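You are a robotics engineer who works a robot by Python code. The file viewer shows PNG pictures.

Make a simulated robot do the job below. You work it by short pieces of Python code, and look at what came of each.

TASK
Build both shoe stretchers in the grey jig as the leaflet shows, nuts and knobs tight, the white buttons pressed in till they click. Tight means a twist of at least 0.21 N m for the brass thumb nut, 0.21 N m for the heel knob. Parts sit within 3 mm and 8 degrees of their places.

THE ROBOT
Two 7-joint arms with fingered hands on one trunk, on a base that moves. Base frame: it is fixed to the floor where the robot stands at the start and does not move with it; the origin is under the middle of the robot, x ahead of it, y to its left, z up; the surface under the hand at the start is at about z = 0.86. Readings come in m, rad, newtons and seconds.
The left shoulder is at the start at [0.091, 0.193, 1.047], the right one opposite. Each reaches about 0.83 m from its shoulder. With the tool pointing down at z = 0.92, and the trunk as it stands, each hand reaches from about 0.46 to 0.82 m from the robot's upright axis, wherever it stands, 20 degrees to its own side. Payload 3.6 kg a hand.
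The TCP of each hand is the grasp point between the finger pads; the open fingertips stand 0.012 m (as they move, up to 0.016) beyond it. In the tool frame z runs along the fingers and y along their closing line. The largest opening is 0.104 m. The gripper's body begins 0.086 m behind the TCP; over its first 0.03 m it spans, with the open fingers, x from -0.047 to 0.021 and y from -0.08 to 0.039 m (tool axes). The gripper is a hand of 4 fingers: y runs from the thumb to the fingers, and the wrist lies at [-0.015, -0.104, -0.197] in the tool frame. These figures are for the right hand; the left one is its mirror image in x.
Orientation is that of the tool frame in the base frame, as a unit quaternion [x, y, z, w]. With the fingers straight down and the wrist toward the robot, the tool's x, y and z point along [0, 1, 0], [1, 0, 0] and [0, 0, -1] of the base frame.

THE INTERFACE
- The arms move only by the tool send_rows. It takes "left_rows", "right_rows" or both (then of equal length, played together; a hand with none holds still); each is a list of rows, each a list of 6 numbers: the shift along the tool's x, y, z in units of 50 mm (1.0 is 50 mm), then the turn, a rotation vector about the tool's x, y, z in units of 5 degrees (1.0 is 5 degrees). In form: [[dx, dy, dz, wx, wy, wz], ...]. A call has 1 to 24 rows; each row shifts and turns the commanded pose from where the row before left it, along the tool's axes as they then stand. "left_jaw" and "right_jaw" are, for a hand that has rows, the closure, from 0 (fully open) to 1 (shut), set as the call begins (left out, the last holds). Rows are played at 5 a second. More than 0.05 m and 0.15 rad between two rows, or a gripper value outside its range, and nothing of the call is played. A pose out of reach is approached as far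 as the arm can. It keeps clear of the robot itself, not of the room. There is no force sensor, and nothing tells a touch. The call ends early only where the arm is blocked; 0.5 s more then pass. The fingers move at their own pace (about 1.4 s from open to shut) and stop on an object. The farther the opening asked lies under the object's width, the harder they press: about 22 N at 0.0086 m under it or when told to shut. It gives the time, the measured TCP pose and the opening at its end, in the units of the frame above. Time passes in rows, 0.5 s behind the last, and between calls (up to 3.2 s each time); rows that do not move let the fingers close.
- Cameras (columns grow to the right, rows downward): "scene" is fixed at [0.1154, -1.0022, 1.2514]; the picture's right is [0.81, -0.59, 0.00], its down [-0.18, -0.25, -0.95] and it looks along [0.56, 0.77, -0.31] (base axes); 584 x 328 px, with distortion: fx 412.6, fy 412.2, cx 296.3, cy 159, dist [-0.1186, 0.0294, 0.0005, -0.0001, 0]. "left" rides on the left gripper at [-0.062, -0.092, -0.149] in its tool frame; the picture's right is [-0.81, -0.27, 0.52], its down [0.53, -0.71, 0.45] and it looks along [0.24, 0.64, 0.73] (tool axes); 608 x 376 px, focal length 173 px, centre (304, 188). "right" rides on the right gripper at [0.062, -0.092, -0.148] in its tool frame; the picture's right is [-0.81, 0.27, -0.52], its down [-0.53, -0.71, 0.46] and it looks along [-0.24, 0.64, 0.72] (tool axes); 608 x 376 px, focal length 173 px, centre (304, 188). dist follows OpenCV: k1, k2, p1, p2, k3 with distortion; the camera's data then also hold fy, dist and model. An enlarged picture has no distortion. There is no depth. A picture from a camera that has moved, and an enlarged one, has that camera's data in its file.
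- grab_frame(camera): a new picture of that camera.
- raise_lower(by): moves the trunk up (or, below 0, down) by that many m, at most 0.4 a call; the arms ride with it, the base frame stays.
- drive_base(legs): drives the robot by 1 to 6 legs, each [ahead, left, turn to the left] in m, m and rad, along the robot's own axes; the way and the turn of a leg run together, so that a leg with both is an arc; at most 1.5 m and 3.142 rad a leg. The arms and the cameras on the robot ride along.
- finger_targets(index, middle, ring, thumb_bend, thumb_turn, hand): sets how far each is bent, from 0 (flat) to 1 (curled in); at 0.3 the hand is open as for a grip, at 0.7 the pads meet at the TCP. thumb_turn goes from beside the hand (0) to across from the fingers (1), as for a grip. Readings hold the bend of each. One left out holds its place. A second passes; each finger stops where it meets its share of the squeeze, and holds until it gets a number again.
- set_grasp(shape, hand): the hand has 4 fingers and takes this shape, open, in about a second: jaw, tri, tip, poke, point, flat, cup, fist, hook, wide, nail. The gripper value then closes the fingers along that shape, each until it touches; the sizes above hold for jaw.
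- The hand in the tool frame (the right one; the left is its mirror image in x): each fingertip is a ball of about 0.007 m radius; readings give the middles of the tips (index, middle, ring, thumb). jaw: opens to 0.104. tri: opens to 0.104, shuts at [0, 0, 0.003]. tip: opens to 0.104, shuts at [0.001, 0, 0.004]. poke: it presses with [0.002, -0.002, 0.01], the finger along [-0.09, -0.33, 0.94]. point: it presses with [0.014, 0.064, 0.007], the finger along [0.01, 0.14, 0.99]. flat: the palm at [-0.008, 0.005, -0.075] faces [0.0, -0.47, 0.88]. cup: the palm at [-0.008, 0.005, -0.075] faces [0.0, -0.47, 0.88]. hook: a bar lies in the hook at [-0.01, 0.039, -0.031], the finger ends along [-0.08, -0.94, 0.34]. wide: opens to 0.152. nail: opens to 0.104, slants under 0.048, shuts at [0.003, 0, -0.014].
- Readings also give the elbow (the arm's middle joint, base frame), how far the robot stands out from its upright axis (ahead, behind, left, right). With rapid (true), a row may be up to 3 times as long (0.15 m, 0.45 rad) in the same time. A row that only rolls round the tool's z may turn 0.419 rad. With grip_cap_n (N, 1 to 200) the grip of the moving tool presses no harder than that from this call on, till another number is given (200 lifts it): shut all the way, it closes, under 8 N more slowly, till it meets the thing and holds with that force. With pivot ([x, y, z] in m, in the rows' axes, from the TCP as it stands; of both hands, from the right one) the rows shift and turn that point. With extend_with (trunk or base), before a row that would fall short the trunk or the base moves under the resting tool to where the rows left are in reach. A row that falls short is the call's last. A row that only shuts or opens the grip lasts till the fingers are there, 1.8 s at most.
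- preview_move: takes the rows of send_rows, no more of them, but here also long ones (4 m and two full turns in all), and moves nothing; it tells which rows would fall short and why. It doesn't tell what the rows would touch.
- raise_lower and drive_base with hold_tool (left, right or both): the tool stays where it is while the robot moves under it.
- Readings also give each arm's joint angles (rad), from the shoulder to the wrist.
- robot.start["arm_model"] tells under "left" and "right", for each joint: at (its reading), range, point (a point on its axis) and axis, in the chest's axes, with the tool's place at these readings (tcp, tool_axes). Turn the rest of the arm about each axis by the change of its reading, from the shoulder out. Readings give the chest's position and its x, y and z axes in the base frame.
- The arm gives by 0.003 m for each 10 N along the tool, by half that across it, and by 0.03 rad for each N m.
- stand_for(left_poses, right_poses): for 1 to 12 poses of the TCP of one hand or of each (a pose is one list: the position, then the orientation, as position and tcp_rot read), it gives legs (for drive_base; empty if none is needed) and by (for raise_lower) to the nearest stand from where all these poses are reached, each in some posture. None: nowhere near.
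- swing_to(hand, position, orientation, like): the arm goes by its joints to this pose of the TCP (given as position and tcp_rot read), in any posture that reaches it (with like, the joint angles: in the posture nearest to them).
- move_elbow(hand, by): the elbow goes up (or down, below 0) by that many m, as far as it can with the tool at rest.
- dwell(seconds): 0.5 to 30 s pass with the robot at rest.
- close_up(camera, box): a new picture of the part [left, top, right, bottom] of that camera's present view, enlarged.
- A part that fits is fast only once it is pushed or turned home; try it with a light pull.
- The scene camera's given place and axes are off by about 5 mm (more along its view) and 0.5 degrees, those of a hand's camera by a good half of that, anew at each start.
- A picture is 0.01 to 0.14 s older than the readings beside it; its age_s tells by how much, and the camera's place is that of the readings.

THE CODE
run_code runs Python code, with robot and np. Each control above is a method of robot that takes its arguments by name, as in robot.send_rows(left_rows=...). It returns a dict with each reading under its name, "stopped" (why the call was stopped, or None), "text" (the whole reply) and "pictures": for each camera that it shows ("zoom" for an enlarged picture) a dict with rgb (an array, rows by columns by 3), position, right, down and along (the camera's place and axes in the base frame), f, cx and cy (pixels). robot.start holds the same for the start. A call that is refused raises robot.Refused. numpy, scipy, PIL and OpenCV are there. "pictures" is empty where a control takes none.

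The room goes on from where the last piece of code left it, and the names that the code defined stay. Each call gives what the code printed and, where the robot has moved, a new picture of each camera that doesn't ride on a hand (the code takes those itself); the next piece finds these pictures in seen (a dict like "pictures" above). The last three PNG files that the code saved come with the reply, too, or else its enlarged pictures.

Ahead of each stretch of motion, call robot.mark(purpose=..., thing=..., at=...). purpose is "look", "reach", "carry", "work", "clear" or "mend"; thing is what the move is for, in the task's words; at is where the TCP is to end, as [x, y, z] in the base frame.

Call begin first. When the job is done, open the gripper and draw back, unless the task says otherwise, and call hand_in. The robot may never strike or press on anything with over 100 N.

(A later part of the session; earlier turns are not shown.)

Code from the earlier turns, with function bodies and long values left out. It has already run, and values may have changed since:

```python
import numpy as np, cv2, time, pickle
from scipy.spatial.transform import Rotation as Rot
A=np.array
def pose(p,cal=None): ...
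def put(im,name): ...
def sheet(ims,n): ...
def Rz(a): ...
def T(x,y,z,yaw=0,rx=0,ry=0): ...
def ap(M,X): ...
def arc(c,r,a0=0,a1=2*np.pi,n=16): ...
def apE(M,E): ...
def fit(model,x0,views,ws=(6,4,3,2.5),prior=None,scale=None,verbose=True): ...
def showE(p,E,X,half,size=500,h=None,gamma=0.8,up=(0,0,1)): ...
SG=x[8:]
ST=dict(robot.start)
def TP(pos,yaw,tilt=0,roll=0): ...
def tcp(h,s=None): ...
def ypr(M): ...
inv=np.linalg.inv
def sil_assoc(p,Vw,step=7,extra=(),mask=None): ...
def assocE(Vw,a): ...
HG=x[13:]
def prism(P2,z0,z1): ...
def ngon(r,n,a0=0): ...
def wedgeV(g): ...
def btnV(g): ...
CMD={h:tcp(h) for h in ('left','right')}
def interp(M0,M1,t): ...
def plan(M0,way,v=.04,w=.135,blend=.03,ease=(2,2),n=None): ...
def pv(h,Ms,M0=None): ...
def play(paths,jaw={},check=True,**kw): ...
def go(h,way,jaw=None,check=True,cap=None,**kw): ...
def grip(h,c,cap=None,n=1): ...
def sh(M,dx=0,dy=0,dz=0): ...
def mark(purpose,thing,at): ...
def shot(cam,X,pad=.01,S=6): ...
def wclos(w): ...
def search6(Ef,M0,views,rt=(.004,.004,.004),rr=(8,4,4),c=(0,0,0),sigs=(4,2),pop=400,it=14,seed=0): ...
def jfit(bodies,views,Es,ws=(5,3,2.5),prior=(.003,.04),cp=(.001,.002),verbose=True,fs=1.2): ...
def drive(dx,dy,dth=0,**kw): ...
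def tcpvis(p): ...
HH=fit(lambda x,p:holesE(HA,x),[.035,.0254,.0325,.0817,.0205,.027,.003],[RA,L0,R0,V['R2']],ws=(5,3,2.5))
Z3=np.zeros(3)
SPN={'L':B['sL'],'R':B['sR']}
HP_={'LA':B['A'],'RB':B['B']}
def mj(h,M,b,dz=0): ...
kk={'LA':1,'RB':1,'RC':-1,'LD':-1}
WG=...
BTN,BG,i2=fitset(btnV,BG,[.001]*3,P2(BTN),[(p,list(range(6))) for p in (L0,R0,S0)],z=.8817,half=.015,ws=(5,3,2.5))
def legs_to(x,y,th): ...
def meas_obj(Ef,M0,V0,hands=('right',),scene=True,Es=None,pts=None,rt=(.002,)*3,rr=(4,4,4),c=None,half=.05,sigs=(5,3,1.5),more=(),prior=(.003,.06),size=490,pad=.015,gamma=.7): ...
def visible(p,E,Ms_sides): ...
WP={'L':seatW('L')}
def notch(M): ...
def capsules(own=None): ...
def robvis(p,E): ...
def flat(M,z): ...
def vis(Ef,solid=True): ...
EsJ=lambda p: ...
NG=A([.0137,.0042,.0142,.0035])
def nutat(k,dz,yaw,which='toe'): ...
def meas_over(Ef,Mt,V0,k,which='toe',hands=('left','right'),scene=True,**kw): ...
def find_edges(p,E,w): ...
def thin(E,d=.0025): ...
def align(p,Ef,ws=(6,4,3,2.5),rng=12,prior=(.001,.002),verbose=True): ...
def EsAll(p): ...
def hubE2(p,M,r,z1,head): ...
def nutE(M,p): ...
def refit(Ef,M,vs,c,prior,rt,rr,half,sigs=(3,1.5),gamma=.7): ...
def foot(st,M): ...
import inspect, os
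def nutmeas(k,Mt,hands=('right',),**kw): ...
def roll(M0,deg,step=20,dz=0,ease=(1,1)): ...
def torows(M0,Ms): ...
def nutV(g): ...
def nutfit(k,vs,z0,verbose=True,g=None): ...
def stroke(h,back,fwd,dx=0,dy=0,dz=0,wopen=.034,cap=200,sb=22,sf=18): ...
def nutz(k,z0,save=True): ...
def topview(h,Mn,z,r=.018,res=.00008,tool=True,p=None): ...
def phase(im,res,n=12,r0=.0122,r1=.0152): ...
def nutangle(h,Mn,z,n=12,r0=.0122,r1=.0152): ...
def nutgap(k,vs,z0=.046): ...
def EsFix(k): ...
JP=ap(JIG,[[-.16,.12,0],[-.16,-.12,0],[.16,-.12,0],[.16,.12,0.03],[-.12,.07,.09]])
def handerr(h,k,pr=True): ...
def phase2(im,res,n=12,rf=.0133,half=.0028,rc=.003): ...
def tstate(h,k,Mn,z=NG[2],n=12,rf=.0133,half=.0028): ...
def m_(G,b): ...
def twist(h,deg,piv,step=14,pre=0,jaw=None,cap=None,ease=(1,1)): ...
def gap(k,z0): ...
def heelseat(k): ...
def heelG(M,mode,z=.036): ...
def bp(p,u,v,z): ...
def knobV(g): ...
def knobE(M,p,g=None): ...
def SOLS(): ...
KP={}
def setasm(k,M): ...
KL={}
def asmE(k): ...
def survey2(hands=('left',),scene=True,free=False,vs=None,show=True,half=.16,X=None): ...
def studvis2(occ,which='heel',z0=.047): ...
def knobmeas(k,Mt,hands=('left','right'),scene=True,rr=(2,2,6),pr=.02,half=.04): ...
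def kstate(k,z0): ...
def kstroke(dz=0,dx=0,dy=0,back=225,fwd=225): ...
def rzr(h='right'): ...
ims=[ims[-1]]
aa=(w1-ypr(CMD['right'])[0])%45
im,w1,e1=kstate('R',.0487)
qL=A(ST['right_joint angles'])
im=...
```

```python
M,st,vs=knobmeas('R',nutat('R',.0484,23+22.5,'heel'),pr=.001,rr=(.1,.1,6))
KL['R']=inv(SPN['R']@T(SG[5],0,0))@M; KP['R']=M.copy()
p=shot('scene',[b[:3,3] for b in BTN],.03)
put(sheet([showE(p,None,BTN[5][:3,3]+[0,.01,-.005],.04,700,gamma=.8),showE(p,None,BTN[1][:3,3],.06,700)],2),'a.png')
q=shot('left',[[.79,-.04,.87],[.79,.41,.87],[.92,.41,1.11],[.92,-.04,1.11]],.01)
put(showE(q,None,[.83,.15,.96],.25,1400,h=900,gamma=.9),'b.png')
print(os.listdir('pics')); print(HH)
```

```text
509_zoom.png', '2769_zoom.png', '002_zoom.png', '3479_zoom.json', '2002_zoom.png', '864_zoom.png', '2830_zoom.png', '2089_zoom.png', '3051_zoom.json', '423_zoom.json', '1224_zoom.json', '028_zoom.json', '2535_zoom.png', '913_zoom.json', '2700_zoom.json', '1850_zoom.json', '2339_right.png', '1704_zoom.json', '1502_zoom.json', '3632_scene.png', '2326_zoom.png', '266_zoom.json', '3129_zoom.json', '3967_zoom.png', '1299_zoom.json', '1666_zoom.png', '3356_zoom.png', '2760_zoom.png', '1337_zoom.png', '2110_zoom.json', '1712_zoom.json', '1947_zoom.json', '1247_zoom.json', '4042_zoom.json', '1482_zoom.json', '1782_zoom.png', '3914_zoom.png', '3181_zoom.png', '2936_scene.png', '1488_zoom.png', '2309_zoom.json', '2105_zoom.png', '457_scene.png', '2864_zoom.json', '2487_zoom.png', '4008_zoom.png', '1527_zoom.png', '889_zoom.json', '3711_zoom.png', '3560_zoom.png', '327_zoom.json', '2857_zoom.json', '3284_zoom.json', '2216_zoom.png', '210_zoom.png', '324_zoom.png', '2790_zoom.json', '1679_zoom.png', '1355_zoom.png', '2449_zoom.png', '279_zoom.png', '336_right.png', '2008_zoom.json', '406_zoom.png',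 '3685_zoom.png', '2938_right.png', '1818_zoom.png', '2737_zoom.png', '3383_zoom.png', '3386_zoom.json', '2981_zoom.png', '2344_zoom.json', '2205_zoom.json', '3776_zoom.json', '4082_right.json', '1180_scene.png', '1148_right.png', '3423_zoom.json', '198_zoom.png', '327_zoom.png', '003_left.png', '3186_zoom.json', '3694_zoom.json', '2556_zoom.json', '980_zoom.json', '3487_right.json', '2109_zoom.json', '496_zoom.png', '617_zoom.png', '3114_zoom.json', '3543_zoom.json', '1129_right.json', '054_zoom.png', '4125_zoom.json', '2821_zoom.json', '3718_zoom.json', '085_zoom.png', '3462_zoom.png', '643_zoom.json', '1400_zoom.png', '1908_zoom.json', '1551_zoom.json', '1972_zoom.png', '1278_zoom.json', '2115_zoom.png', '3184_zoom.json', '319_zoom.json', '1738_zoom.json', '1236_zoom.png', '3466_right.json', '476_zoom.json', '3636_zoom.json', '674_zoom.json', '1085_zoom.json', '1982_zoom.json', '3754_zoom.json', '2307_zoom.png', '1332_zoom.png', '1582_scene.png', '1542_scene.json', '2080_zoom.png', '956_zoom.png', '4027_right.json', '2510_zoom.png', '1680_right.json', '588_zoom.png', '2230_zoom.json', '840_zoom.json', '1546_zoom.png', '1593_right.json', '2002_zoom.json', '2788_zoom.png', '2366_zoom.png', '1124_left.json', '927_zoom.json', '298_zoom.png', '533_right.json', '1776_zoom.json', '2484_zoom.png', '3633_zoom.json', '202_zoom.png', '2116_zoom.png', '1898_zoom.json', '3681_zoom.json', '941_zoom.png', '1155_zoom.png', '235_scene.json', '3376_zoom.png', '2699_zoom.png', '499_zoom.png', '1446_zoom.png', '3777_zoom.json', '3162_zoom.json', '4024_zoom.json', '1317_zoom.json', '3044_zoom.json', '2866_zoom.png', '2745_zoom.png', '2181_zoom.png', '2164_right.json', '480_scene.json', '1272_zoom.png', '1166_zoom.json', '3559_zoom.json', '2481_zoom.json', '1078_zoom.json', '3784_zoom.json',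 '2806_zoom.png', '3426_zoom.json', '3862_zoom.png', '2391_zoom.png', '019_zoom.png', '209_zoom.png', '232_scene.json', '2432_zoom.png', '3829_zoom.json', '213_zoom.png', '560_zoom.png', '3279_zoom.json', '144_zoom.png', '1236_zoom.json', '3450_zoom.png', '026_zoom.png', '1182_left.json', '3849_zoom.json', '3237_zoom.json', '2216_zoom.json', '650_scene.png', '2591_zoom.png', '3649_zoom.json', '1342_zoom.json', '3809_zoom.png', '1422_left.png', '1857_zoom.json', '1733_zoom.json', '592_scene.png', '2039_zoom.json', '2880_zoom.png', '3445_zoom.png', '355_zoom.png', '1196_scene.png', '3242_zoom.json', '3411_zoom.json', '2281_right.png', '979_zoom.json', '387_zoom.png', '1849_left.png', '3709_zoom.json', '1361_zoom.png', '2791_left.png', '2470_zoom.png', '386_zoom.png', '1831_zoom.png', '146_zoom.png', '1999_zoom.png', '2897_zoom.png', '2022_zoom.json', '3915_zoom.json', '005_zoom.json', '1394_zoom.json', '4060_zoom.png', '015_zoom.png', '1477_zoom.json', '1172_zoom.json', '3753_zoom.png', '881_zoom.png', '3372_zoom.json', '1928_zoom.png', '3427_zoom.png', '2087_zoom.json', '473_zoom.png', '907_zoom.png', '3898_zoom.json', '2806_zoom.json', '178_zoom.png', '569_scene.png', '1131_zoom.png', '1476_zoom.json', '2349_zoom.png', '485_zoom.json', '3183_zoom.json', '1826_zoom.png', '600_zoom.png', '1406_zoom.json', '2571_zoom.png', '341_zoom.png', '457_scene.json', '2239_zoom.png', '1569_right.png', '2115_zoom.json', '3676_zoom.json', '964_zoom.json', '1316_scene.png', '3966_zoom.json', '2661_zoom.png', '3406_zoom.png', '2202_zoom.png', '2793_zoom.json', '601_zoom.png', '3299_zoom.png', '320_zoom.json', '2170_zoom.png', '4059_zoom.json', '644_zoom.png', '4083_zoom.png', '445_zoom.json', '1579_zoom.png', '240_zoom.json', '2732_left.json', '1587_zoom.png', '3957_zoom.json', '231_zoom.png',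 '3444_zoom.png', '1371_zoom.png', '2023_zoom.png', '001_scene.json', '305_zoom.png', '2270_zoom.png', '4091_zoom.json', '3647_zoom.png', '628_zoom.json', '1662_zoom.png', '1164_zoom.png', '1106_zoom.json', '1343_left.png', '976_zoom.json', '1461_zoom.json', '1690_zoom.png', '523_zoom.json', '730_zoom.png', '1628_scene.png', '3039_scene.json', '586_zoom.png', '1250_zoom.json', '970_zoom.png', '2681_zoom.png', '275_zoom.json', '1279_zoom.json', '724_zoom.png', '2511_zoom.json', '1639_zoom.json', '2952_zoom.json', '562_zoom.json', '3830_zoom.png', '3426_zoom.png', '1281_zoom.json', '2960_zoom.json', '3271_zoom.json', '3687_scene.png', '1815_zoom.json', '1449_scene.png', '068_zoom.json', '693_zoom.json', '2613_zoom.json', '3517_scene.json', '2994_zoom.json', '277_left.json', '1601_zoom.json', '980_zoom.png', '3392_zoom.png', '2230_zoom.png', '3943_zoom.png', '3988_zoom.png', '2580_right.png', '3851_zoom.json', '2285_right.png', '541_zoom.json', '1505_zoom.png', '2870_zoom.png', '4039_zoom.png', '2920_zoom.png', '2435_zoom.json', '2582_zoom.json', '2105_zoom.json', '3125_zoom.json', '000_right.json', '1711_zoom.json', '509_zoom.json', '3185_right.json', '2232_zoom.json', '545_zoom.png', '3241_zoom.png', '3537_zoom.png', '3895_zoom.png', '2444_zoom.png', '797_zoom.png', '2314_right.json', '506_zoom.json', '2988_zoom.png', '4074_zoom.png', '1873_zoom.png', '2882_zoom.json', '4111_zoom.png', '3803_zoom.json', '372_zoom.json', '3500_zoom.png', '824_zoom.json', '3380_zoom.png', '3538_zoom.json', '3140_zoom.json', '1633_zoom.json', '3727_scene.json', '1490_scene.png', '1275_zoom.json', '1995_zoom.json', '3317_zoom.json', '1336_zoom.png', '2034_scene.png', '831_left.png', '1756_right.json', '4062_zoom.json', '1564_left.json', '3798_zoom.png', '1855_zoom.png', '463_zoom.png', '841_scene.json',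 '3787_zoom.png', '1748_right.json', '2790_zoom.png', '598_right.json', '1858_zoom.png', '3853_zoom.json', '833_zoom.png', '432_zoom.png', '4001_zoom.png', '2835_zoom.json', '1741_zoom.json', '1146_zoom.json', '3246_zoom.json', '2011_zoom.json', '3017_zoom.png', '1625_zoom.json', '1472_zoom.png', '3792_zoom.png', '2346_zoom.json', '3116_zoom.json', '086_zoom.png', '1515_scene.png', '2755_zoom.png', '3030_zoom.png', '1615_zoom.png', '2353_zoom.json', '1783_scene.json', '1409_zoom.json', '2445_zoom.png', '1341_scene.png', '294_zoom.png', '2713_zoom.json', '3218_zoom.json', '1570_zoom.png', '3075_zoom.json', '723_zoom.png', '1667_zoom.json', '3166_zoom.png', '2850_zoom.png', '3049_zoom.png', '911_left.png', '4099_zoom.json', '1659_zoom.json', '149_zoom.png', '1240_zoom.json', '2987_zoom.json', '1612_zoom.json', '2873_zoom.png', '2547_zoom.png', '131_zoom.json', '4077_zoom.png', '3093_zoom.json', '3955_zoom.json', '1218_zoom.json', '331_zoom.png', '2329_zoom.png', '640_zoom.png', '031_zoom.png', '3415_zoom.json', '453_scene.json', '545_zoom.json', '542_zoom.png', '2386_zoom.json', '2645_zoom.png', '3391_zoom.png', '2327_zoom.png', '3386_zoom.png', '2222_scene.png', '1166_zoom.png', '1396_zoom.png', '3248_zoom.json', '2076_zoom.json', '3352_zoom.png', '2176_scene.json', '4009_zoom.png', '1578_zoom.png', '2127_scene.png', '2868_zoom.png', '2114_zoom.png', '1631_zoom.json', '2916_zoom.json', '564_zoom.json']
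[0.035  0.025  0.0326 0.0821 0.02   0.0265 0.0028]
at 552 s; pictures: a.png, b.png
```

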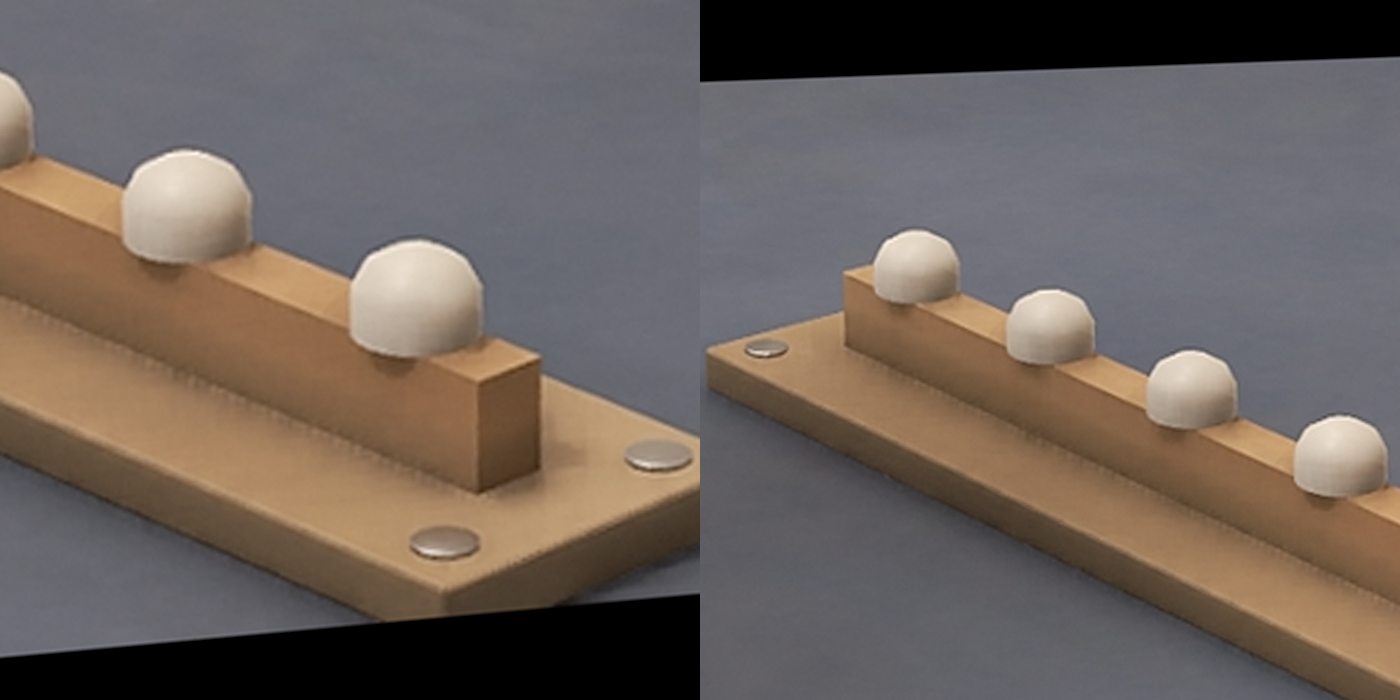

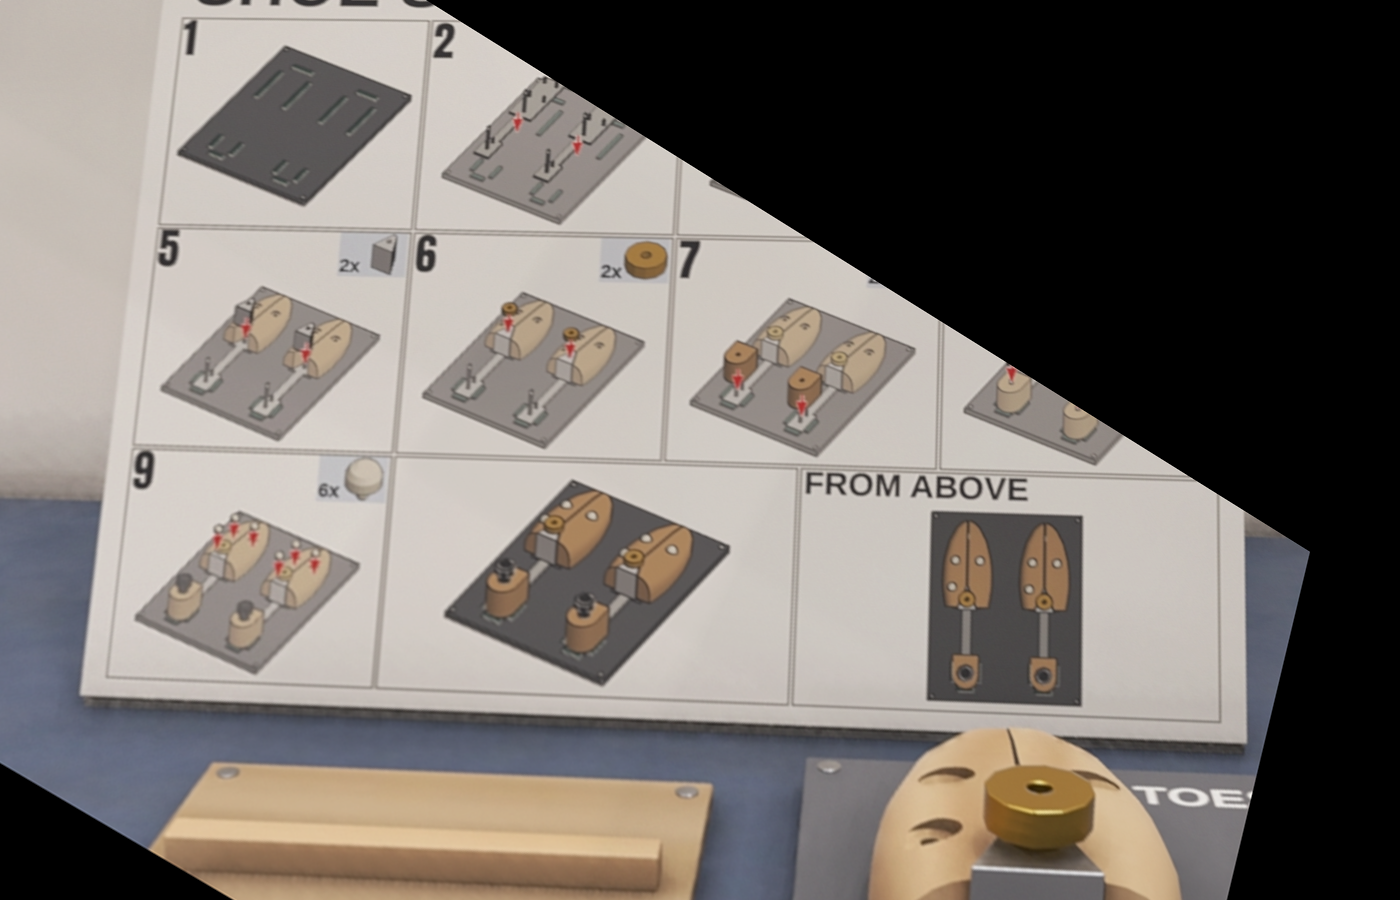

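```python
xs,W,H=HG[0:7],HG[7:14],HG[14:21]; nn=HG[21]; print(xs,W,H,HG[21:])
def surf(x,y):
    w=np.interp(x,xs,W); h=np.interp(x,xs,H); y=np.maximum(np.abs(y)-.0008,0)
    return h*np.clip(1-(y/w)**nn,0,None)**(1/nn)
def minz(c,r=.0082):
    u=np.linspace(-r,r,21); X,Y=np.meshgrid(u,u); m=X*X+Y*Y<r*r
    return (surf(c[0]+X[m],c[1]+Y[m])+np.sqrt(r*r-X[m]**2-Y[m]**2)).max()
holes={'rear':(HH[0],HH[1]+.0008,HH[2]),'frontL':(HH[3],HH[4]+.0008,HH[5]),'frontR':(HH[3],-HH[4]-.0008,HH[5])}
for nme,(x,y,z) in holes.items():
    print(nme,'surface at hole',(surf(x,y)-z)*1000,'rim in/out',(surf(x,abs(y)-.0078)-z)*1000,(surf(x,abs(y)+.0078)-z)*1000)
    o=[]
    for yaw in range(-90,181,15):
        R=Rz(np.radians(yaw))[:2,:2]; o.append('%d:%s'%(yaw,[round((minz(A([x,y])+R@A(f))-z)*1000,1) for f in ((.0108,.0087),(.0108,-.0087),(-.0139,0))]))
    print('  ',' '.join(o).replace('np.float64',''))
put(showE(vs[0],None,KP['R'][:3,3],.035,600,gamma=.6),'a.png'); print((inv(SPN['R']@T(SG[5],0,0))@KP['R'])[:3,3])
```

```text
[-0.      0.0215  0.0451  0.0813  0.117   0.1414  0.1521] [0.036  0.0398 0.042  0.0401 0.0311 0.0182 0.0058] [0.0421 0.04   0.0376 0.0316 0.0261 0.0197 0.0114] [3.3543 0.0382 0.0151]
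rear surface at hole 3.700169016136026 rim in/out 5.415982360154323 -0.6496235346993631
   -90:[(13.1), (14.8), (4.9)] -75:[(12.6), (14.7), (5.4)] -60:[(12.0), (14.4), (6.6)] -45:[(11.2), (14.0), (8.5)] -30:[(10.3), (13.6), (10.4)] -15:[(9.3), (13.2), (12.1)] 0:[(8.1), (12.7), (13.4)] 15:[(6.8), (12.1), (14.3)] 30:[(5.6), (11.4), (14.8)] 45:[(5.0), (10.5), (14.9)] 60:[(5.1), (9.5), (14.8)] 75:[(6.1), (8.3), (14.5)] 90:[(7.7), (7.0), (14.2)] 105:[(9.6), (5.8), (13.8)] 120:[(11.4), (5.0), (13.4)] 135:[(12.9), (5.0), (12.9)] 150:[(14.0), (5.8), (12.4)] 165:[(14.6), (7.4), (11.7)] 180:[(14.9), (9.2), (10.9)]
frontL surface at hole 4.009389182884845 rim in/out 4.7972869099829305 1.806815377259994
   -90:[(11.8), (14.6), (8.1)] -75:[(11.3), (14.2), (8.9)] -60:[(10.8), (13.6), (10.2)] -45:[(10.3), (13.0), (11.6)] -30:[(9.6), (12.5), (12.9)] -15:[(8.9), (11.9), (14.0)] 0:[(8.2), (11.4), (14.7)] 15:[(7.6), (10.9), (15.0)] 30:[(7.5), (10.4), (15.0)] 45:[(7.8), (9.8), (14.8)] 60:[(8.5), (9.0), (14.4)] 75:[(9.6), (8.3), (13.8)] 90:[(11.0), (7.7), (13.3)] 105:[(12.4), (7.4), (12.7)] 120:[(13.6), (7.7), (12.1)] 135:[(14.4), (8.4), (11.6)] 150:[(14.9), (9.4), (11.1)] 165:[(15.1), (10.7), (10.6)] 180:[(14.9), (12.1), (10.0)]
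frontR surface at hole 4.009389182884845 rim in/out 4.7972869099829305 1.806815377259994
   -90:[(7.7), (11.0), (13.3)] -75:[(8.3), (9.6), (13.8)] -60:[(9.0), (8.5), (14.4)] -45:[(9.8), (7.8), (14.8)] -30:[(10.4), (7.5), (15.0)] -15:[(10.9), (7.6), (15.0)] 0:[(11.4), (8.2), (14.7)] 15:[(11.9), (8.9), (14.0)] 30:[(12.5), (9.6), (12.9)] 45:[(13.0), (10.3), (11.6)] 60:[(13.6), (10.8), (10.2)] 75:[(14.2), (11.3), (8.9)] 90:[(14.6), (11.8), (8.1)] 105:[(15.0), (12.4), (7.5)] 120:[(15.1), (12.9), (7.5)] 135:[(14.9), (13.5), (7.9)] 150:[(14.3), (14.1), (8.6)] 165:[(13.4), (14.6), (9.3)] 180:[(12.1), (14.9), (10.0)]
[-0.0001 -0.0001  0.0484]
at 552 s; pictures: a.png
```

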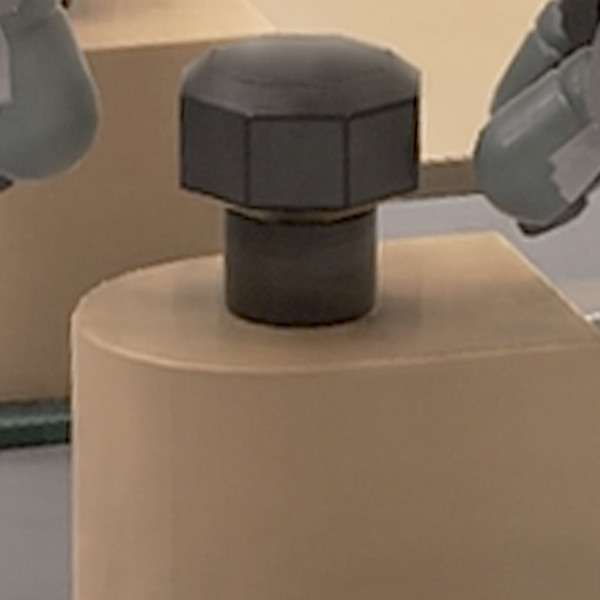

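```python
b=(.09,.017,0)
def hole(q,w):
    s=kk[q]; return ap(HP_[q],[HH[0],HH[1],HH[2]] if w=='rear' else [HH[3],s*HH[4],HH[5]])
TG=[('LA','rear',-14),('LA','front',-24),('LD','front',20),('RB','rear',-14),('RB','front',-24),('RC','front',20)]
for q,w,y in TG: print(q,w,hole(q,w),mj('right',TP(hole(q,w)+[0,0,.017],y),b))
for B in BTN[::5]: print([mj('right',TP(B[:3,3]+[0,0,.01],y),b) for y in (-24,-3,20)])
G=sh(CMD['right'],dz=.055)
mark('clear','heel knob',G)
go('right',G,ease=(1,1))
mark('reach','white button',BTN[0])
drive(*legs_to(.09,.017,0))
ps={h:shot(h,JP) for h in ('left','right')}
for h,p in ps.items(): align(p,EsAll,prior=(.003,.005)); print(h,tcpvis(p)[:3,3],tcp(h)[:3,3],ypr(tcpvis(p)),ypr(tcp(h)))
vs=survey2(vs=[shot('scene',JP)]+list(ps.values()),free=True)
```

```text
LA rear [0.6253 0.0813 0.9093] 0.41 j6
LA front [0.6719 0.0733 0.9033] 0.40 j6
LD front [0.6707 0.0315 0.9032] 0.77 j6
RB rear [ 0.6175 -0.0512  0.9094] 0.42 j6
RB front [ 0.6641 -0.0591  0.9034] 0.42 j6
RC front [ 0.6624 -0.1004  0.9034] 0.68 j4
['0.74 j6', '0.92 j6', '1.01 j6']
['0.96 j6', '0.95 j4', '0.62 j4']
t=553.1 right [ 0.4673 -0.0664  1.0039] ypr [-27.23  -0.04   0.16] err mm [-0.9 -0.1 -0.9] mrad [ 3. -1. -4.] w 0.0444 q [ 2.57  0.26 -1.96  1.91  1.67 -1.78  2.67]
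[ 0.0733 -0.3072  0.697 ] -> [0.0934, 0.0206, -0.001] [0.1459, 0.0176, 1.1653] [0.8745, 0.0041, -0.485] [-0.0046, 1.0, 0.0002]
left [0.5192 0.3328 1.0188] [0.319  0.1233 0.0011] [-39.7622   0.0616   0.0966]
right [ 0.5475 -0.0502  1.0041] [ 0.0793  0.0161 -0.0007] [-40.043   0.      0.   ]
align left [-1.1  0.9 -1.5 -1.5 -1.1  1.8] inl 828 / 969 med 0.34
left [0.5178 0.3333 1.0181] [0.5192 0.3328 1.0188] [-24.8968   0.1539   0.0795] [-24.9083   0.0616   0.0966]
align right [ 0.3  2.   0.6 -2.8 -0.7 -2.4] inl 786 / 945 med 0.37
right [ 0.5465 -0.0495  1.004 ] [ 0.5475 -0.0502  1.0041] [-67.1323   0.0768  -0.0213] [-67.043  -0.      0.   ]
jfit sd [0.03 0.04 0.03 0.54 0.2  0.25] ['scene 462/633 0.47', 'left 783/928 0.36', 'right 762/912 0.33'] [[-0.6, 1.4, -1.1, -1.8, 0.2, 0.7], [0.4, 1.8, 0.9, -2.2, -0.3, -2.1]]
stretcher L rel mm [ 0.41 -0.48 -0.12] deg xyz [-0.03  0.    0.02]
stretcher R rel mm [ 0.03 -1.06 -0.05] deg xyz [-0.03  0.05 -0.08]
at 557 s; pictures: scene, c.png
```

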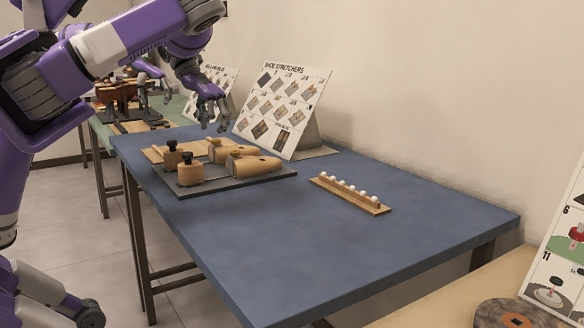

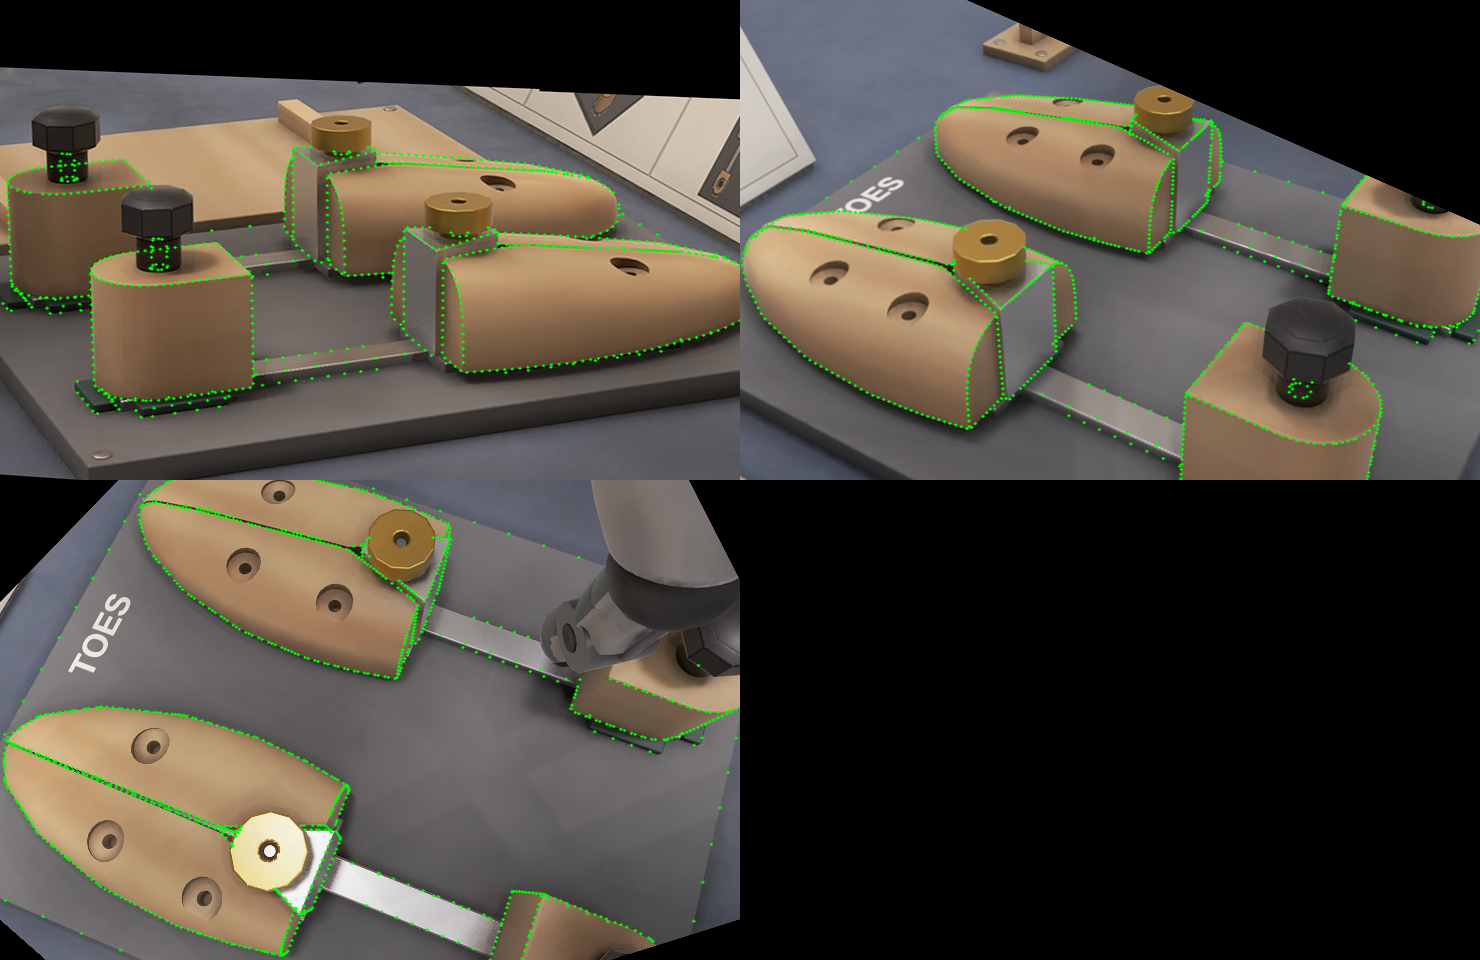

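```python
for h,p in ps.items(): CMD[h]=interp(tcp(h),tcpvis(p),.6); CMD[h]=TP(CMD[h][:3,3],ypr(CMD[h])[0])
def woodvis(q,p,E,c):
    """points in a recess: hidden by its rim?"""
    Hm=HP_[q]; s=kk[q]; X=ap(inv(Hm),E[:,:3]); P=ap(inv(Hm),pose(p)[0]); cl=ap(inv(Hm),c); keep=np.ones(len(E),bool)
    d=P-X; d/=np.linalg.norm(d,axis=1)[:,None]
    for t in np.arange(.001,.09,.0007):
        Y=X+t*d; keep&=~((np.hypot(Y[:,0]-cl[0],Y[:,1]-cl[1])>.0078)&(Y[:,2]<surf(Y[:,0],Y[:,1]+.0008*s))&(Y[:,0]<.152)&(Y[:,0]>0))
    return E[keep]
def holeE(q):
    def f(M,p):
        c=M[:3,3]; E=woodvis(q,p,apE(M,arc([0,0,0],HH[6],n=24)),c)
        return robvis(p,visible(p,E,[(nutat(k,.0458,0),nutV(NG)) for k in 'LR']+[(WP[k],wedgeV(WG)) for k in 'LR']))
    return f
HOLE={}; ims=[]
for q,w,y in TG:
    c=hole(q,w); M0=T(*c); Ef=holeE(q); use=[p for p in vs if len(Ef(M0,p))>7]
    sv=[p.get('dT',np.zeros(6)).copy() for p in use]
    x=fit(lambda x,p,E0={id(p):Ef(M0,p) for p in use}:E0[id(p)]+np.r_[x-c,0,0,0],c,use,ws=(4,3,2.5),prior=[.001,.001,.0005],verbose=False)
    HOLE[q,w]=ap(inv(SPN[q[0]]),x); print(q,w,[p['cam'] for p in use],((x-c)*1000).round(2),(HOLE[q,w]*1000).round(2))
    ims+=[showE(p,Ef(T(*x),p),x,.012,240) for p in vs]
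put(sheet(ims,6),'a.png')
```

```text
LA rear ['left', 'right'] [ 0.06  0.08 -0.  ] [34.08 26.33 32.85]
LA front ['left', 'right'] [ 0.09 -0.06  0.01] [81.11 20.87 26.85]
LD front ['scene', 'left', 'right'] [-0.12 -0.02  0.02] [ 82.03 -20.85  26.86]
RB rear ['left', 'right'] [-0.14  0.09  0.02] [33.7  25.91 32.88]
RB front ['left', 'right'] [-0.04 -0.06 -0.01] [80.84 20.77 26.84]
RC front ['scene', 'right'] [ 0.33 -0.67 -1.17] [ 82.11 -21.17  25.67]
at 557 s; pictures: a.png
```

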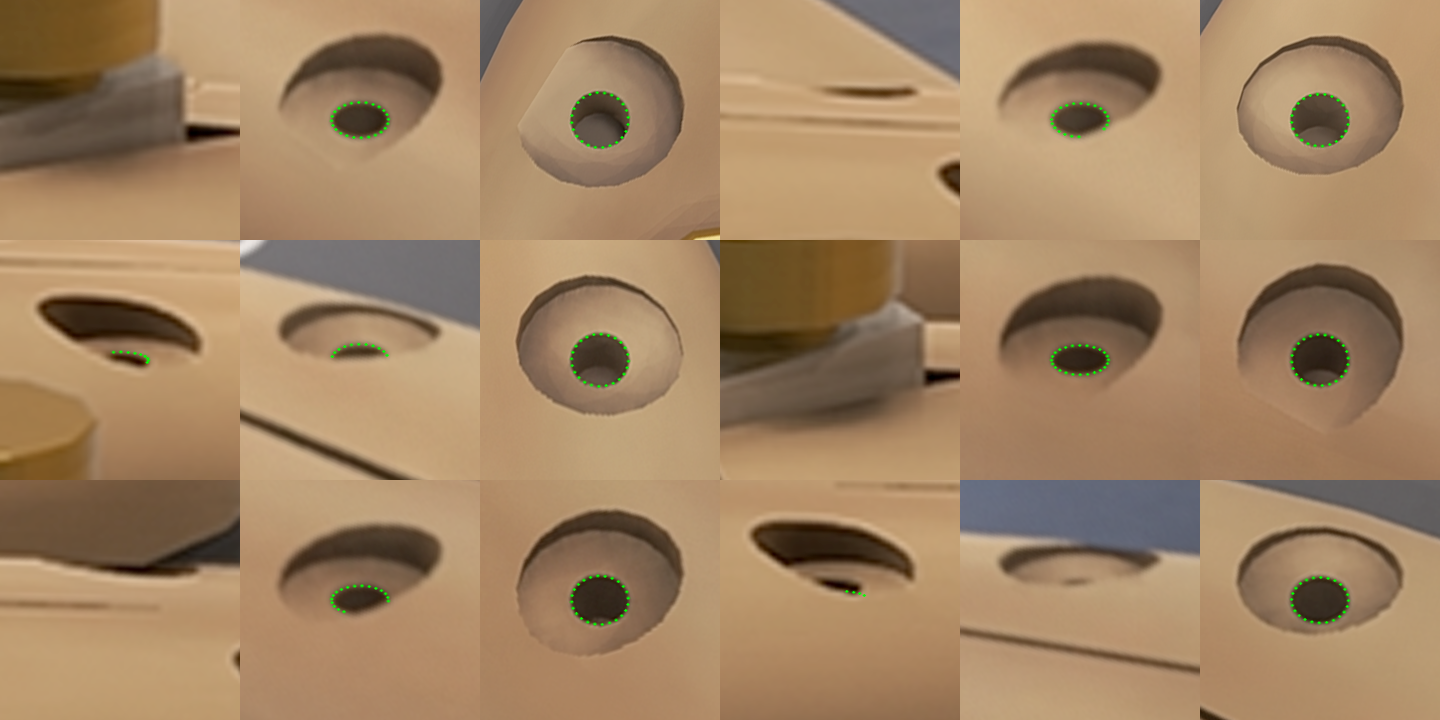

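```python
HOLE['RC','front']=ap(inv(SPN['R']),hole('RC','front'))
print(btnV(BG).shape,btnV(BG)[::max(1,len(btnV(BG))//12)].round(4))
def btnE(M,p):
    Vw=ap(M,btnV(BG)); return assocE(Vw,sil_assoc(p,Vw,4))
cB=A([0,0,.004])
B=T(*BTN[0][:3,3]); G=TP(B[:3,3]+[0,0,.0103],-3); G=sh(G,-.0012,0,0); Gp=sh(G,dz=.014)
way=[TP([.68,-.16,.985],-25),sh(G,dz=.05),Gp]
P=plan(CMD['right'],way,blend=[.08,.025],ease=(2,3)); print(len(P),pv('right',P))
mark('reach','white button',G)
play({'right':P},{'right':wclos(.028)},grip_cap_n=5)
Mb,vs=meas_obj(vis(btnE,False),B,btnV(BG),hands=('right',),c=cB,half=.03,rt=(.002,.002,.001),rr=(.1,.1,.1),prior=(A([.002,.002,.0004]),A([.001,.001,.001])),gamma=1.0,size=600)
Hf=T(*Mb[:3,3],np.radians(-3)); print(Mb[:3,3],B[:3,3]); print((ap(inv(Hf)@tcpvis(vs[-1]),ST['right_fingertips'])*1000).round(1))
```

```text
(96, 3) [[ 0.0074  0.      0.    ]
 [-0.0074  0.      0.    ]
 [ 0.0074  0.      0.0045]
 [-0.0074  0.      0.0045]
 [ 0.007   0.      0.0065]
 [-0.007   0.      0.0065]
 [ 0.0057  0.      0.0084]
 [-0.0057  0.      0.0084]
 [ 0.0037  0.      0.0097]
 [-0.0037  0.      0.0097]
 [ 0.0013  0.      0.0104]
 [-0.0013  0.      0.0104]]
12 every row is in reach
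t=559.4 right [ 0.764  -0.2339  0.9072] ypr [-2.92 -0.16 -0.  ] err mm [0.5 0.3 1.3] mrad [0. 3. 1.] w 0.0257 q [ 2.27  0.74 -2.09  1.36  1.28 -0.75  0.91]
jfit sd [0.3  0.35 0.17 1.   1.   1.  ] ['scene 29/31 0.16', 'right 54/65 0.39'] [[-0.0, -0.2, -0.4, -0.0, 0.1, -0.1]]
[ 0.765  -0.2336  0.8815] [ 0.7647 -0.2342  0.8816]
[[ 20.    8.7  19.7]
 [ 19.9  -8.3  20.5]
 [ -7.8 -24.   79.1]
 [-22.6  -0.6  20.9]]
at 559 s; pictures: scene, a.png
```

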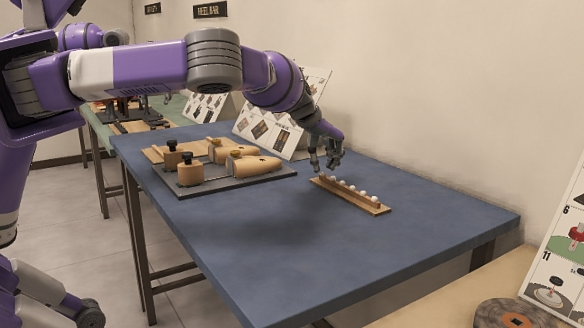

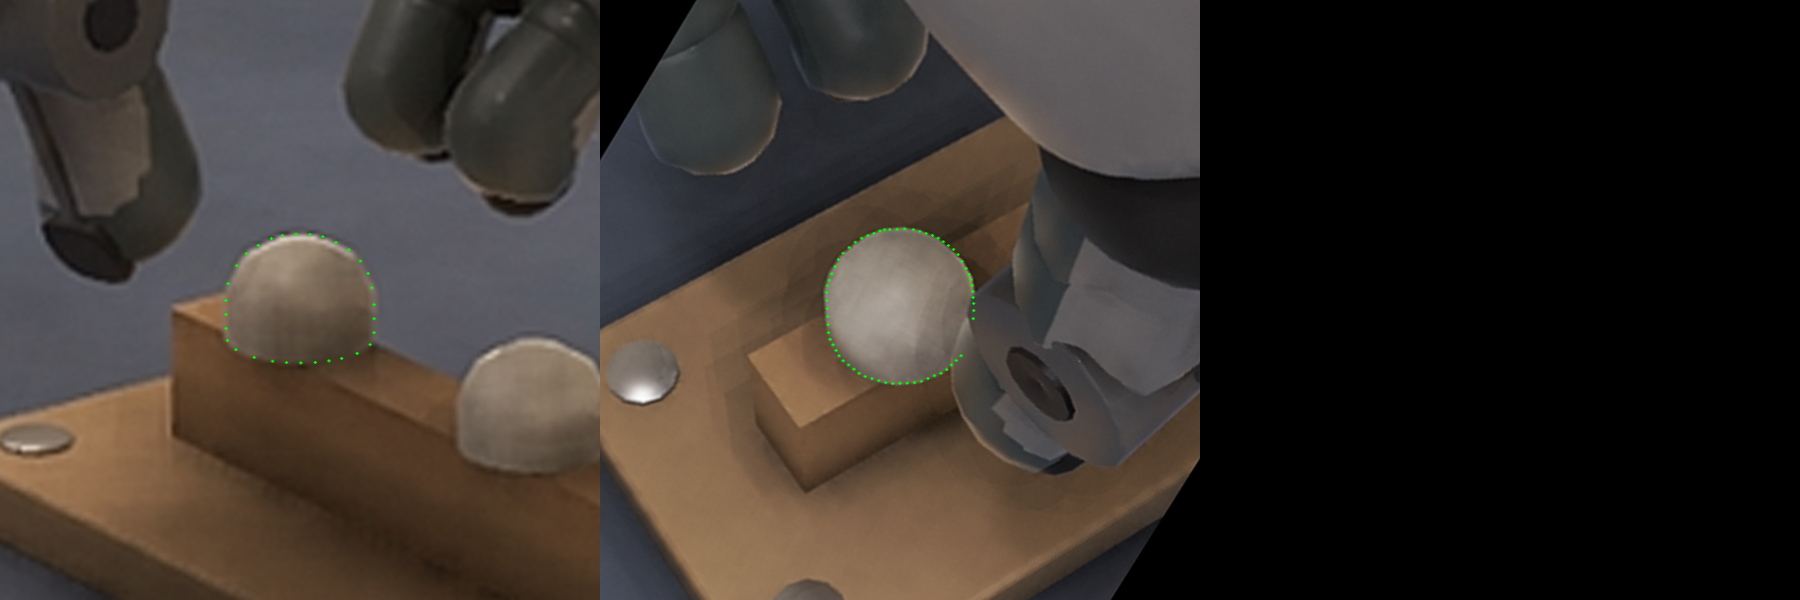

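```python
G=sh(CMD['right'],0,0,-.0138)
mark('reach','white button',G)
go('right',G,v=.007,ease=(0,1))
grip('right',1.0,cap=5)
def btnmeas(M0,hands=('right',),Ef=None,**kw):
    a=dict(c=cB,half=.025,rt=(.0015,)*3,rr=(.1,.1,.1),prior=(A([.002,.002,.002]),A([.001,.001,.001])),gamma=1.0,size=600); a.update(kw)
    return meas_obj(vis(Ef or btnE,False),M0,btnV(BG),hands=hands,**a)
Mb,vs=btnmeas(Mb); F=tcpvis(vs[-1])
Hf=T(*Mb[:3,3],np.radians(-3)); print(Mb[:3,3]); print((ap(inv(Hf)@F,ST['right_fingertips'])*1000).round(1)); print((inv(F)@Mb)[:3,3])
```

```text
t=560.5 right [ 0.7655 -0.2346  0.8928] ypr [-3.08 -0.16 -0.  ] err mm [ 2.  -0.4  0.7] mrad [ 0.  3. -1.] w 0.0257 q [ 2.28  0.72 -2.14  1.35  1.28 -0.71  0.93]
t=562.0 right [ 0.7652 -0.2345  0.8929] ypr [-3.08 -0.16 -0.  ] err mm [ 1.7 -0.3  0.8] mrad [ 0.  3. -1.] w 0.0053 q [ 2.28  0.72 -2.14  1.36  1.28 -0.71  0.93]
jfit sd [0.34 0.39 0.22 1.   1.   1.  ] ['scene 12/18 0.47', 'right 22/42 0.88'] [[-0.3, 0.3, 0.0, 0.2, 0.2, 0.0]]
[ 0.7622 -0.2337  0.8824]
[[ 12.2   8.7   5.2]
 [ 12.1  -8.2   4.6]
 [ -5.3 -25.4  68.3]
 [-11.1  -0.1   6.2]]
[ 0.0002 -0.0018  0.0086]
at 562 s; pictures: scene, a.png
```

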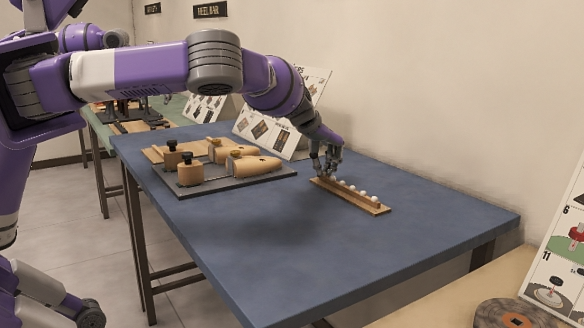

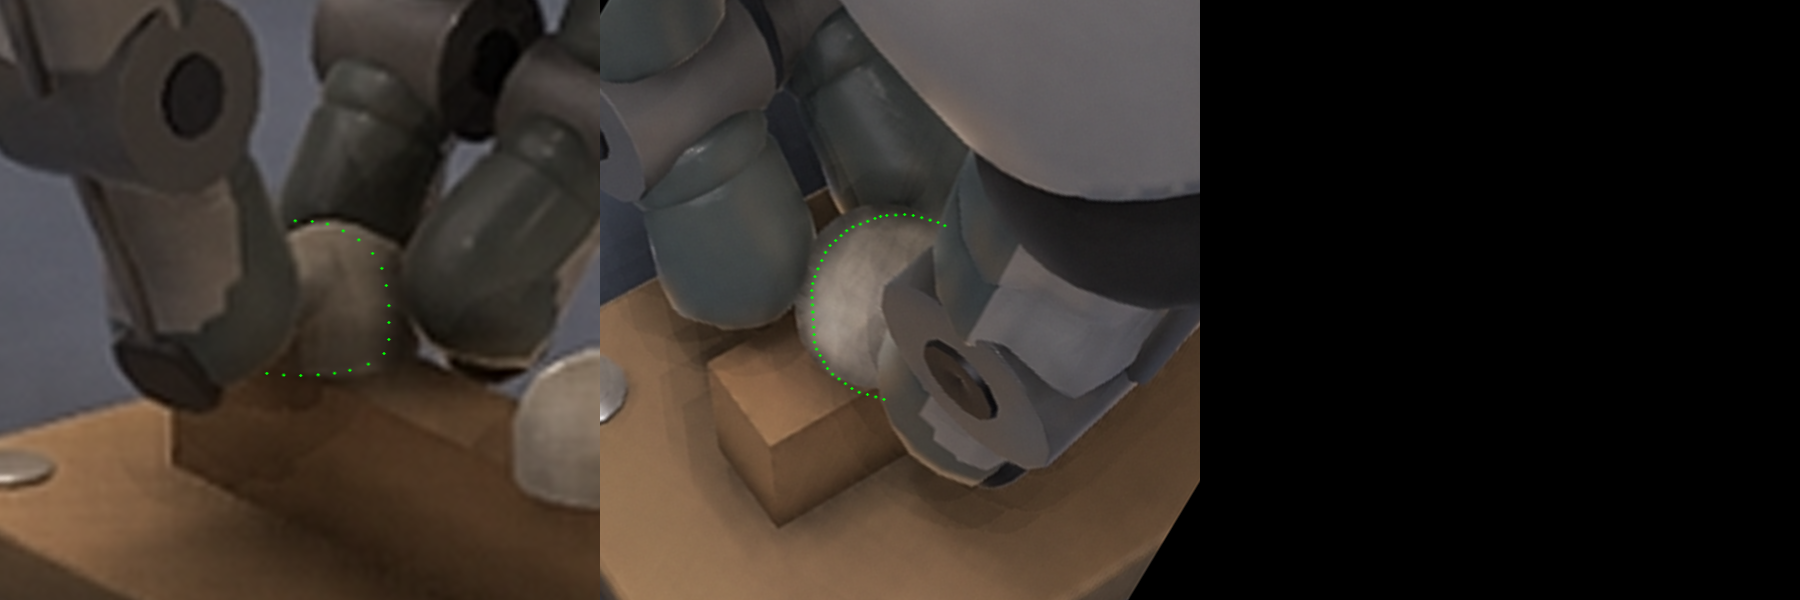

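```python
HBt=inv(F)@T(.765,-.2336,.8815); print(HBt[:3,3])
G=sh(CMD['right'],dz=.03)
mark('carry','white button',hole('LD','front')+[0,0,.017])
play({'right':[sh(CMD['right'],dz=d) for d in (.003,.008,.015,.024,.032)]})
Mb=tcp('right')@HBt
vs=[shot(c,[Mb[:3,3]],.03) for c in ('scene','right','left')]
put(sheet([showE(p,None,Mb[:3,3],.022,600,gamma=.6) for p in vs],3),'a.png'); print(ST['right_fingertips'])
```

```text
[0.0004 0.001  0.0095]
t=563.5 right [ 0.7635 -0.2343  0.9234] ypr [-3.08 -0.    0.  ] err mm [ 0.  -0.1 -0.7] mrad [ 0.  0. -1.] w 0.0053 q [ 2.33  0.74 -2.11  1.38  1.32 -0.77  0.89]
[[0.0089, 0.0104, 0.0034], [-0.008, 0.0103, 0.004], [-0.0246, -0.0064, -0.0609], [0.0001, -0.0129, 0.0025]]
at 564 s; pictures: scene, a.png
```

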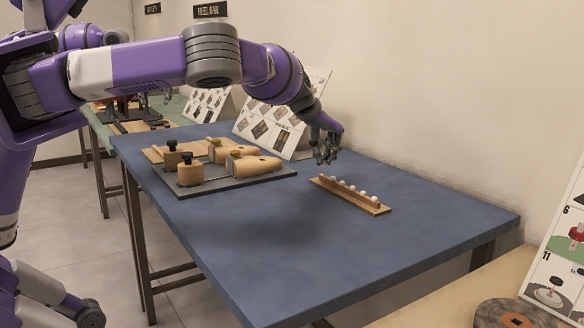

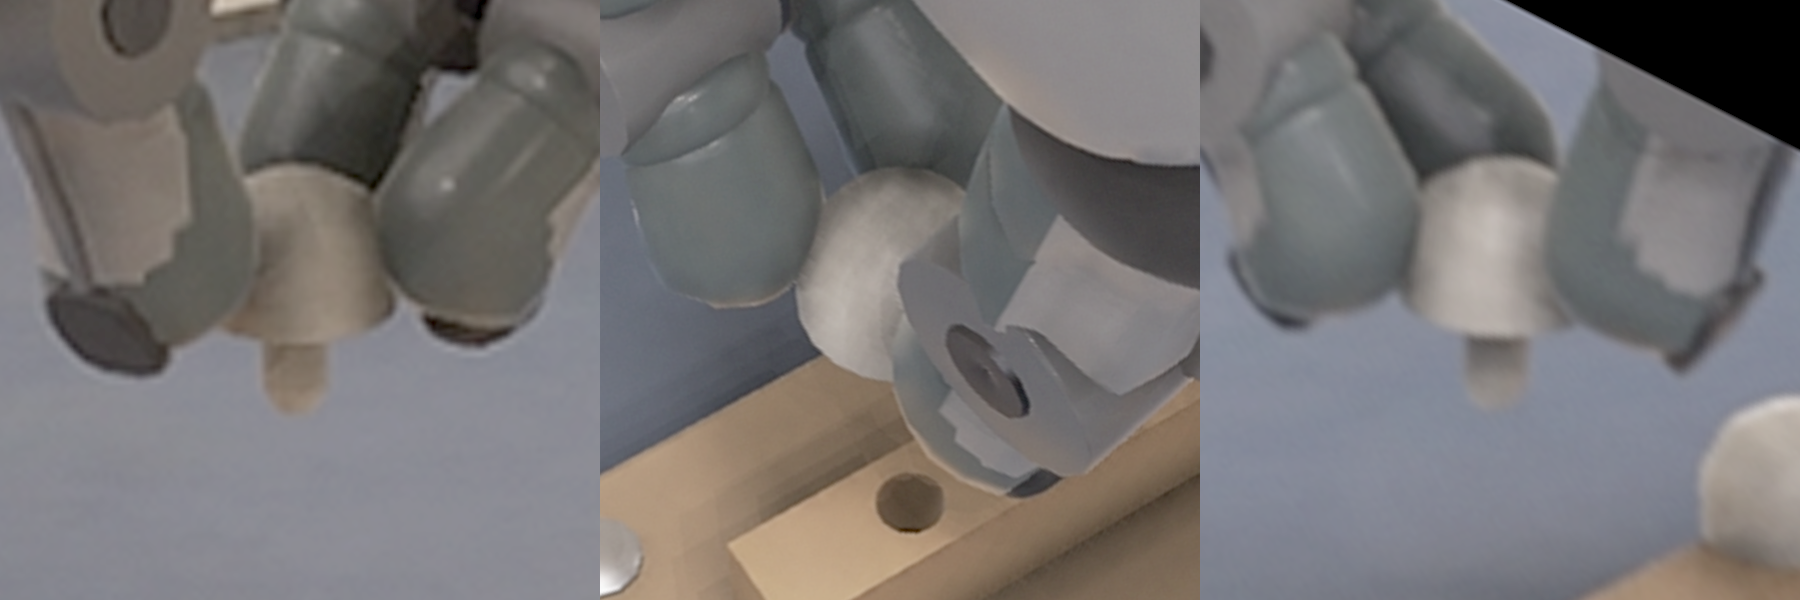

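```python
SL=.0077
def stemV(L=None): L=L or SL; return np.concatenate([prism(ngon(.00243,16),-L+.002,-.0005),np.c_[ngon(.0014,16),np.full(16,-L)]])
def fingerballs(h='right',F=None):
    F=tcp(h) if F is None else F; t=A(ST[h+'_fingertips']); out=[]
    for i,d in ((0,[0,.6,-.8]),(1,[0,.6,-.8]),(3,[0,-.35,-.94])):
        for s in (0,.005,.01,.015,.02,.025): out.append((ap(F,t[i]+s*A(d)),.0078+(.002 if s>.012 else 0)))
    return out
def ballvis(p,E,balls):
    P=pose(p)[0]; X=E[:,:3]; d=P-X; d/=np.linalg.norm(d,axis=1)[:,None]; keep=np.ones(len(E),bool)
    for c,r in balls:
        s=((c-X)*d).sum(1); keep&=~((np.linalg.norm(c-X-s[:,None]*d,axis=1)<r)&(s>-.002))
    return E[keep]
def btnE2(M,p,held=True):
    Vh=ap(M,btnV(BG)); Vs=ap(M,stemV()); E1=assocE(Vh,sil_assoc(p,Vh,3)); E2=visible(p,assocE(Vs,sil_assoc(p,Vs,2)),[(M,btnV(BG))])
    E=np.concatenate([E1,E2]) if len(E2) else E1
    if held: E=ballvis(p,E,fingerballs())
    return E
def bvis(solid,held=True):
    def f(M,p):
        E=btnE2(M,p,held)
        if solid and len(E): E=visible(p,E,[(nutat(k,.0458,0),nutV(NG)) for k in 'LR']+[(WP[k],wedgeV(WG)) for k in 'LR'])
        if solid and len(E):
            for q in HP_:
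                c=M[:3,3]
                if len(E): E=woodvis(q,p,E,c) if abs(ap(inv(HP_[q]),c)[1])<.08 else E
        return E
    return f
for p in vs[1:]: p['dT']=np.zeros(6)
align(vs[2],EsAll) if 0 else None
Ef=bvis(False)
for use in ([vs[0]],[vs[2]],[vs[1]]):
    M_=search6(Ef,Mb,use,rt=(.0015,.0015,.0015),rr=(3,3,.1),c=Z3,sigs=(4,2)); M_,=jfit([(Ef,M_,Z3,(A([.001,.001,.001]),A([.08,.08,.001])))],use,None,ws=(4,3,2.5))
    print(use[0]['cam'],((inv(tcp('right'))@M_)[:3,3]*1000).round(2),'lean',np.degrees(M_[:2,2]).round(1)); use[0]['M']=M_
put(sheet([showE(p,Ef(p['M'],p),Mb[:3,3],.02,600,gamma=.7) for p in vs],3),'a.png')
```

```text
jfit sd [ 0.6   0.71  0.36 13.63 13.96  1.04] ['scene 38/39 0.20'] []
scene [ 0.66  0.6  10.02] lean [-1.3 -2.3]
jfit sd [ 0.74  0.87  0.69 11.2  10.57  1.02] ['left 47/50 0.23'] [[0.0, -0.0, -0.0, 0.0, 0.0, 0.1]]
left [0.7  0.87 9.58] lean [-1.7 -3.2]
jfit sd [ 0.52  0.52  0.6  10.6  11.9   1.06] ['right 47/55 0.25'] [[0.1, -0.1, -0.3, -0.0, 0.0, -0.0]]
right [0.96 1.1  9.58] lean [ -3.1 -11.6]
at 564 s; pictures: a.png
```

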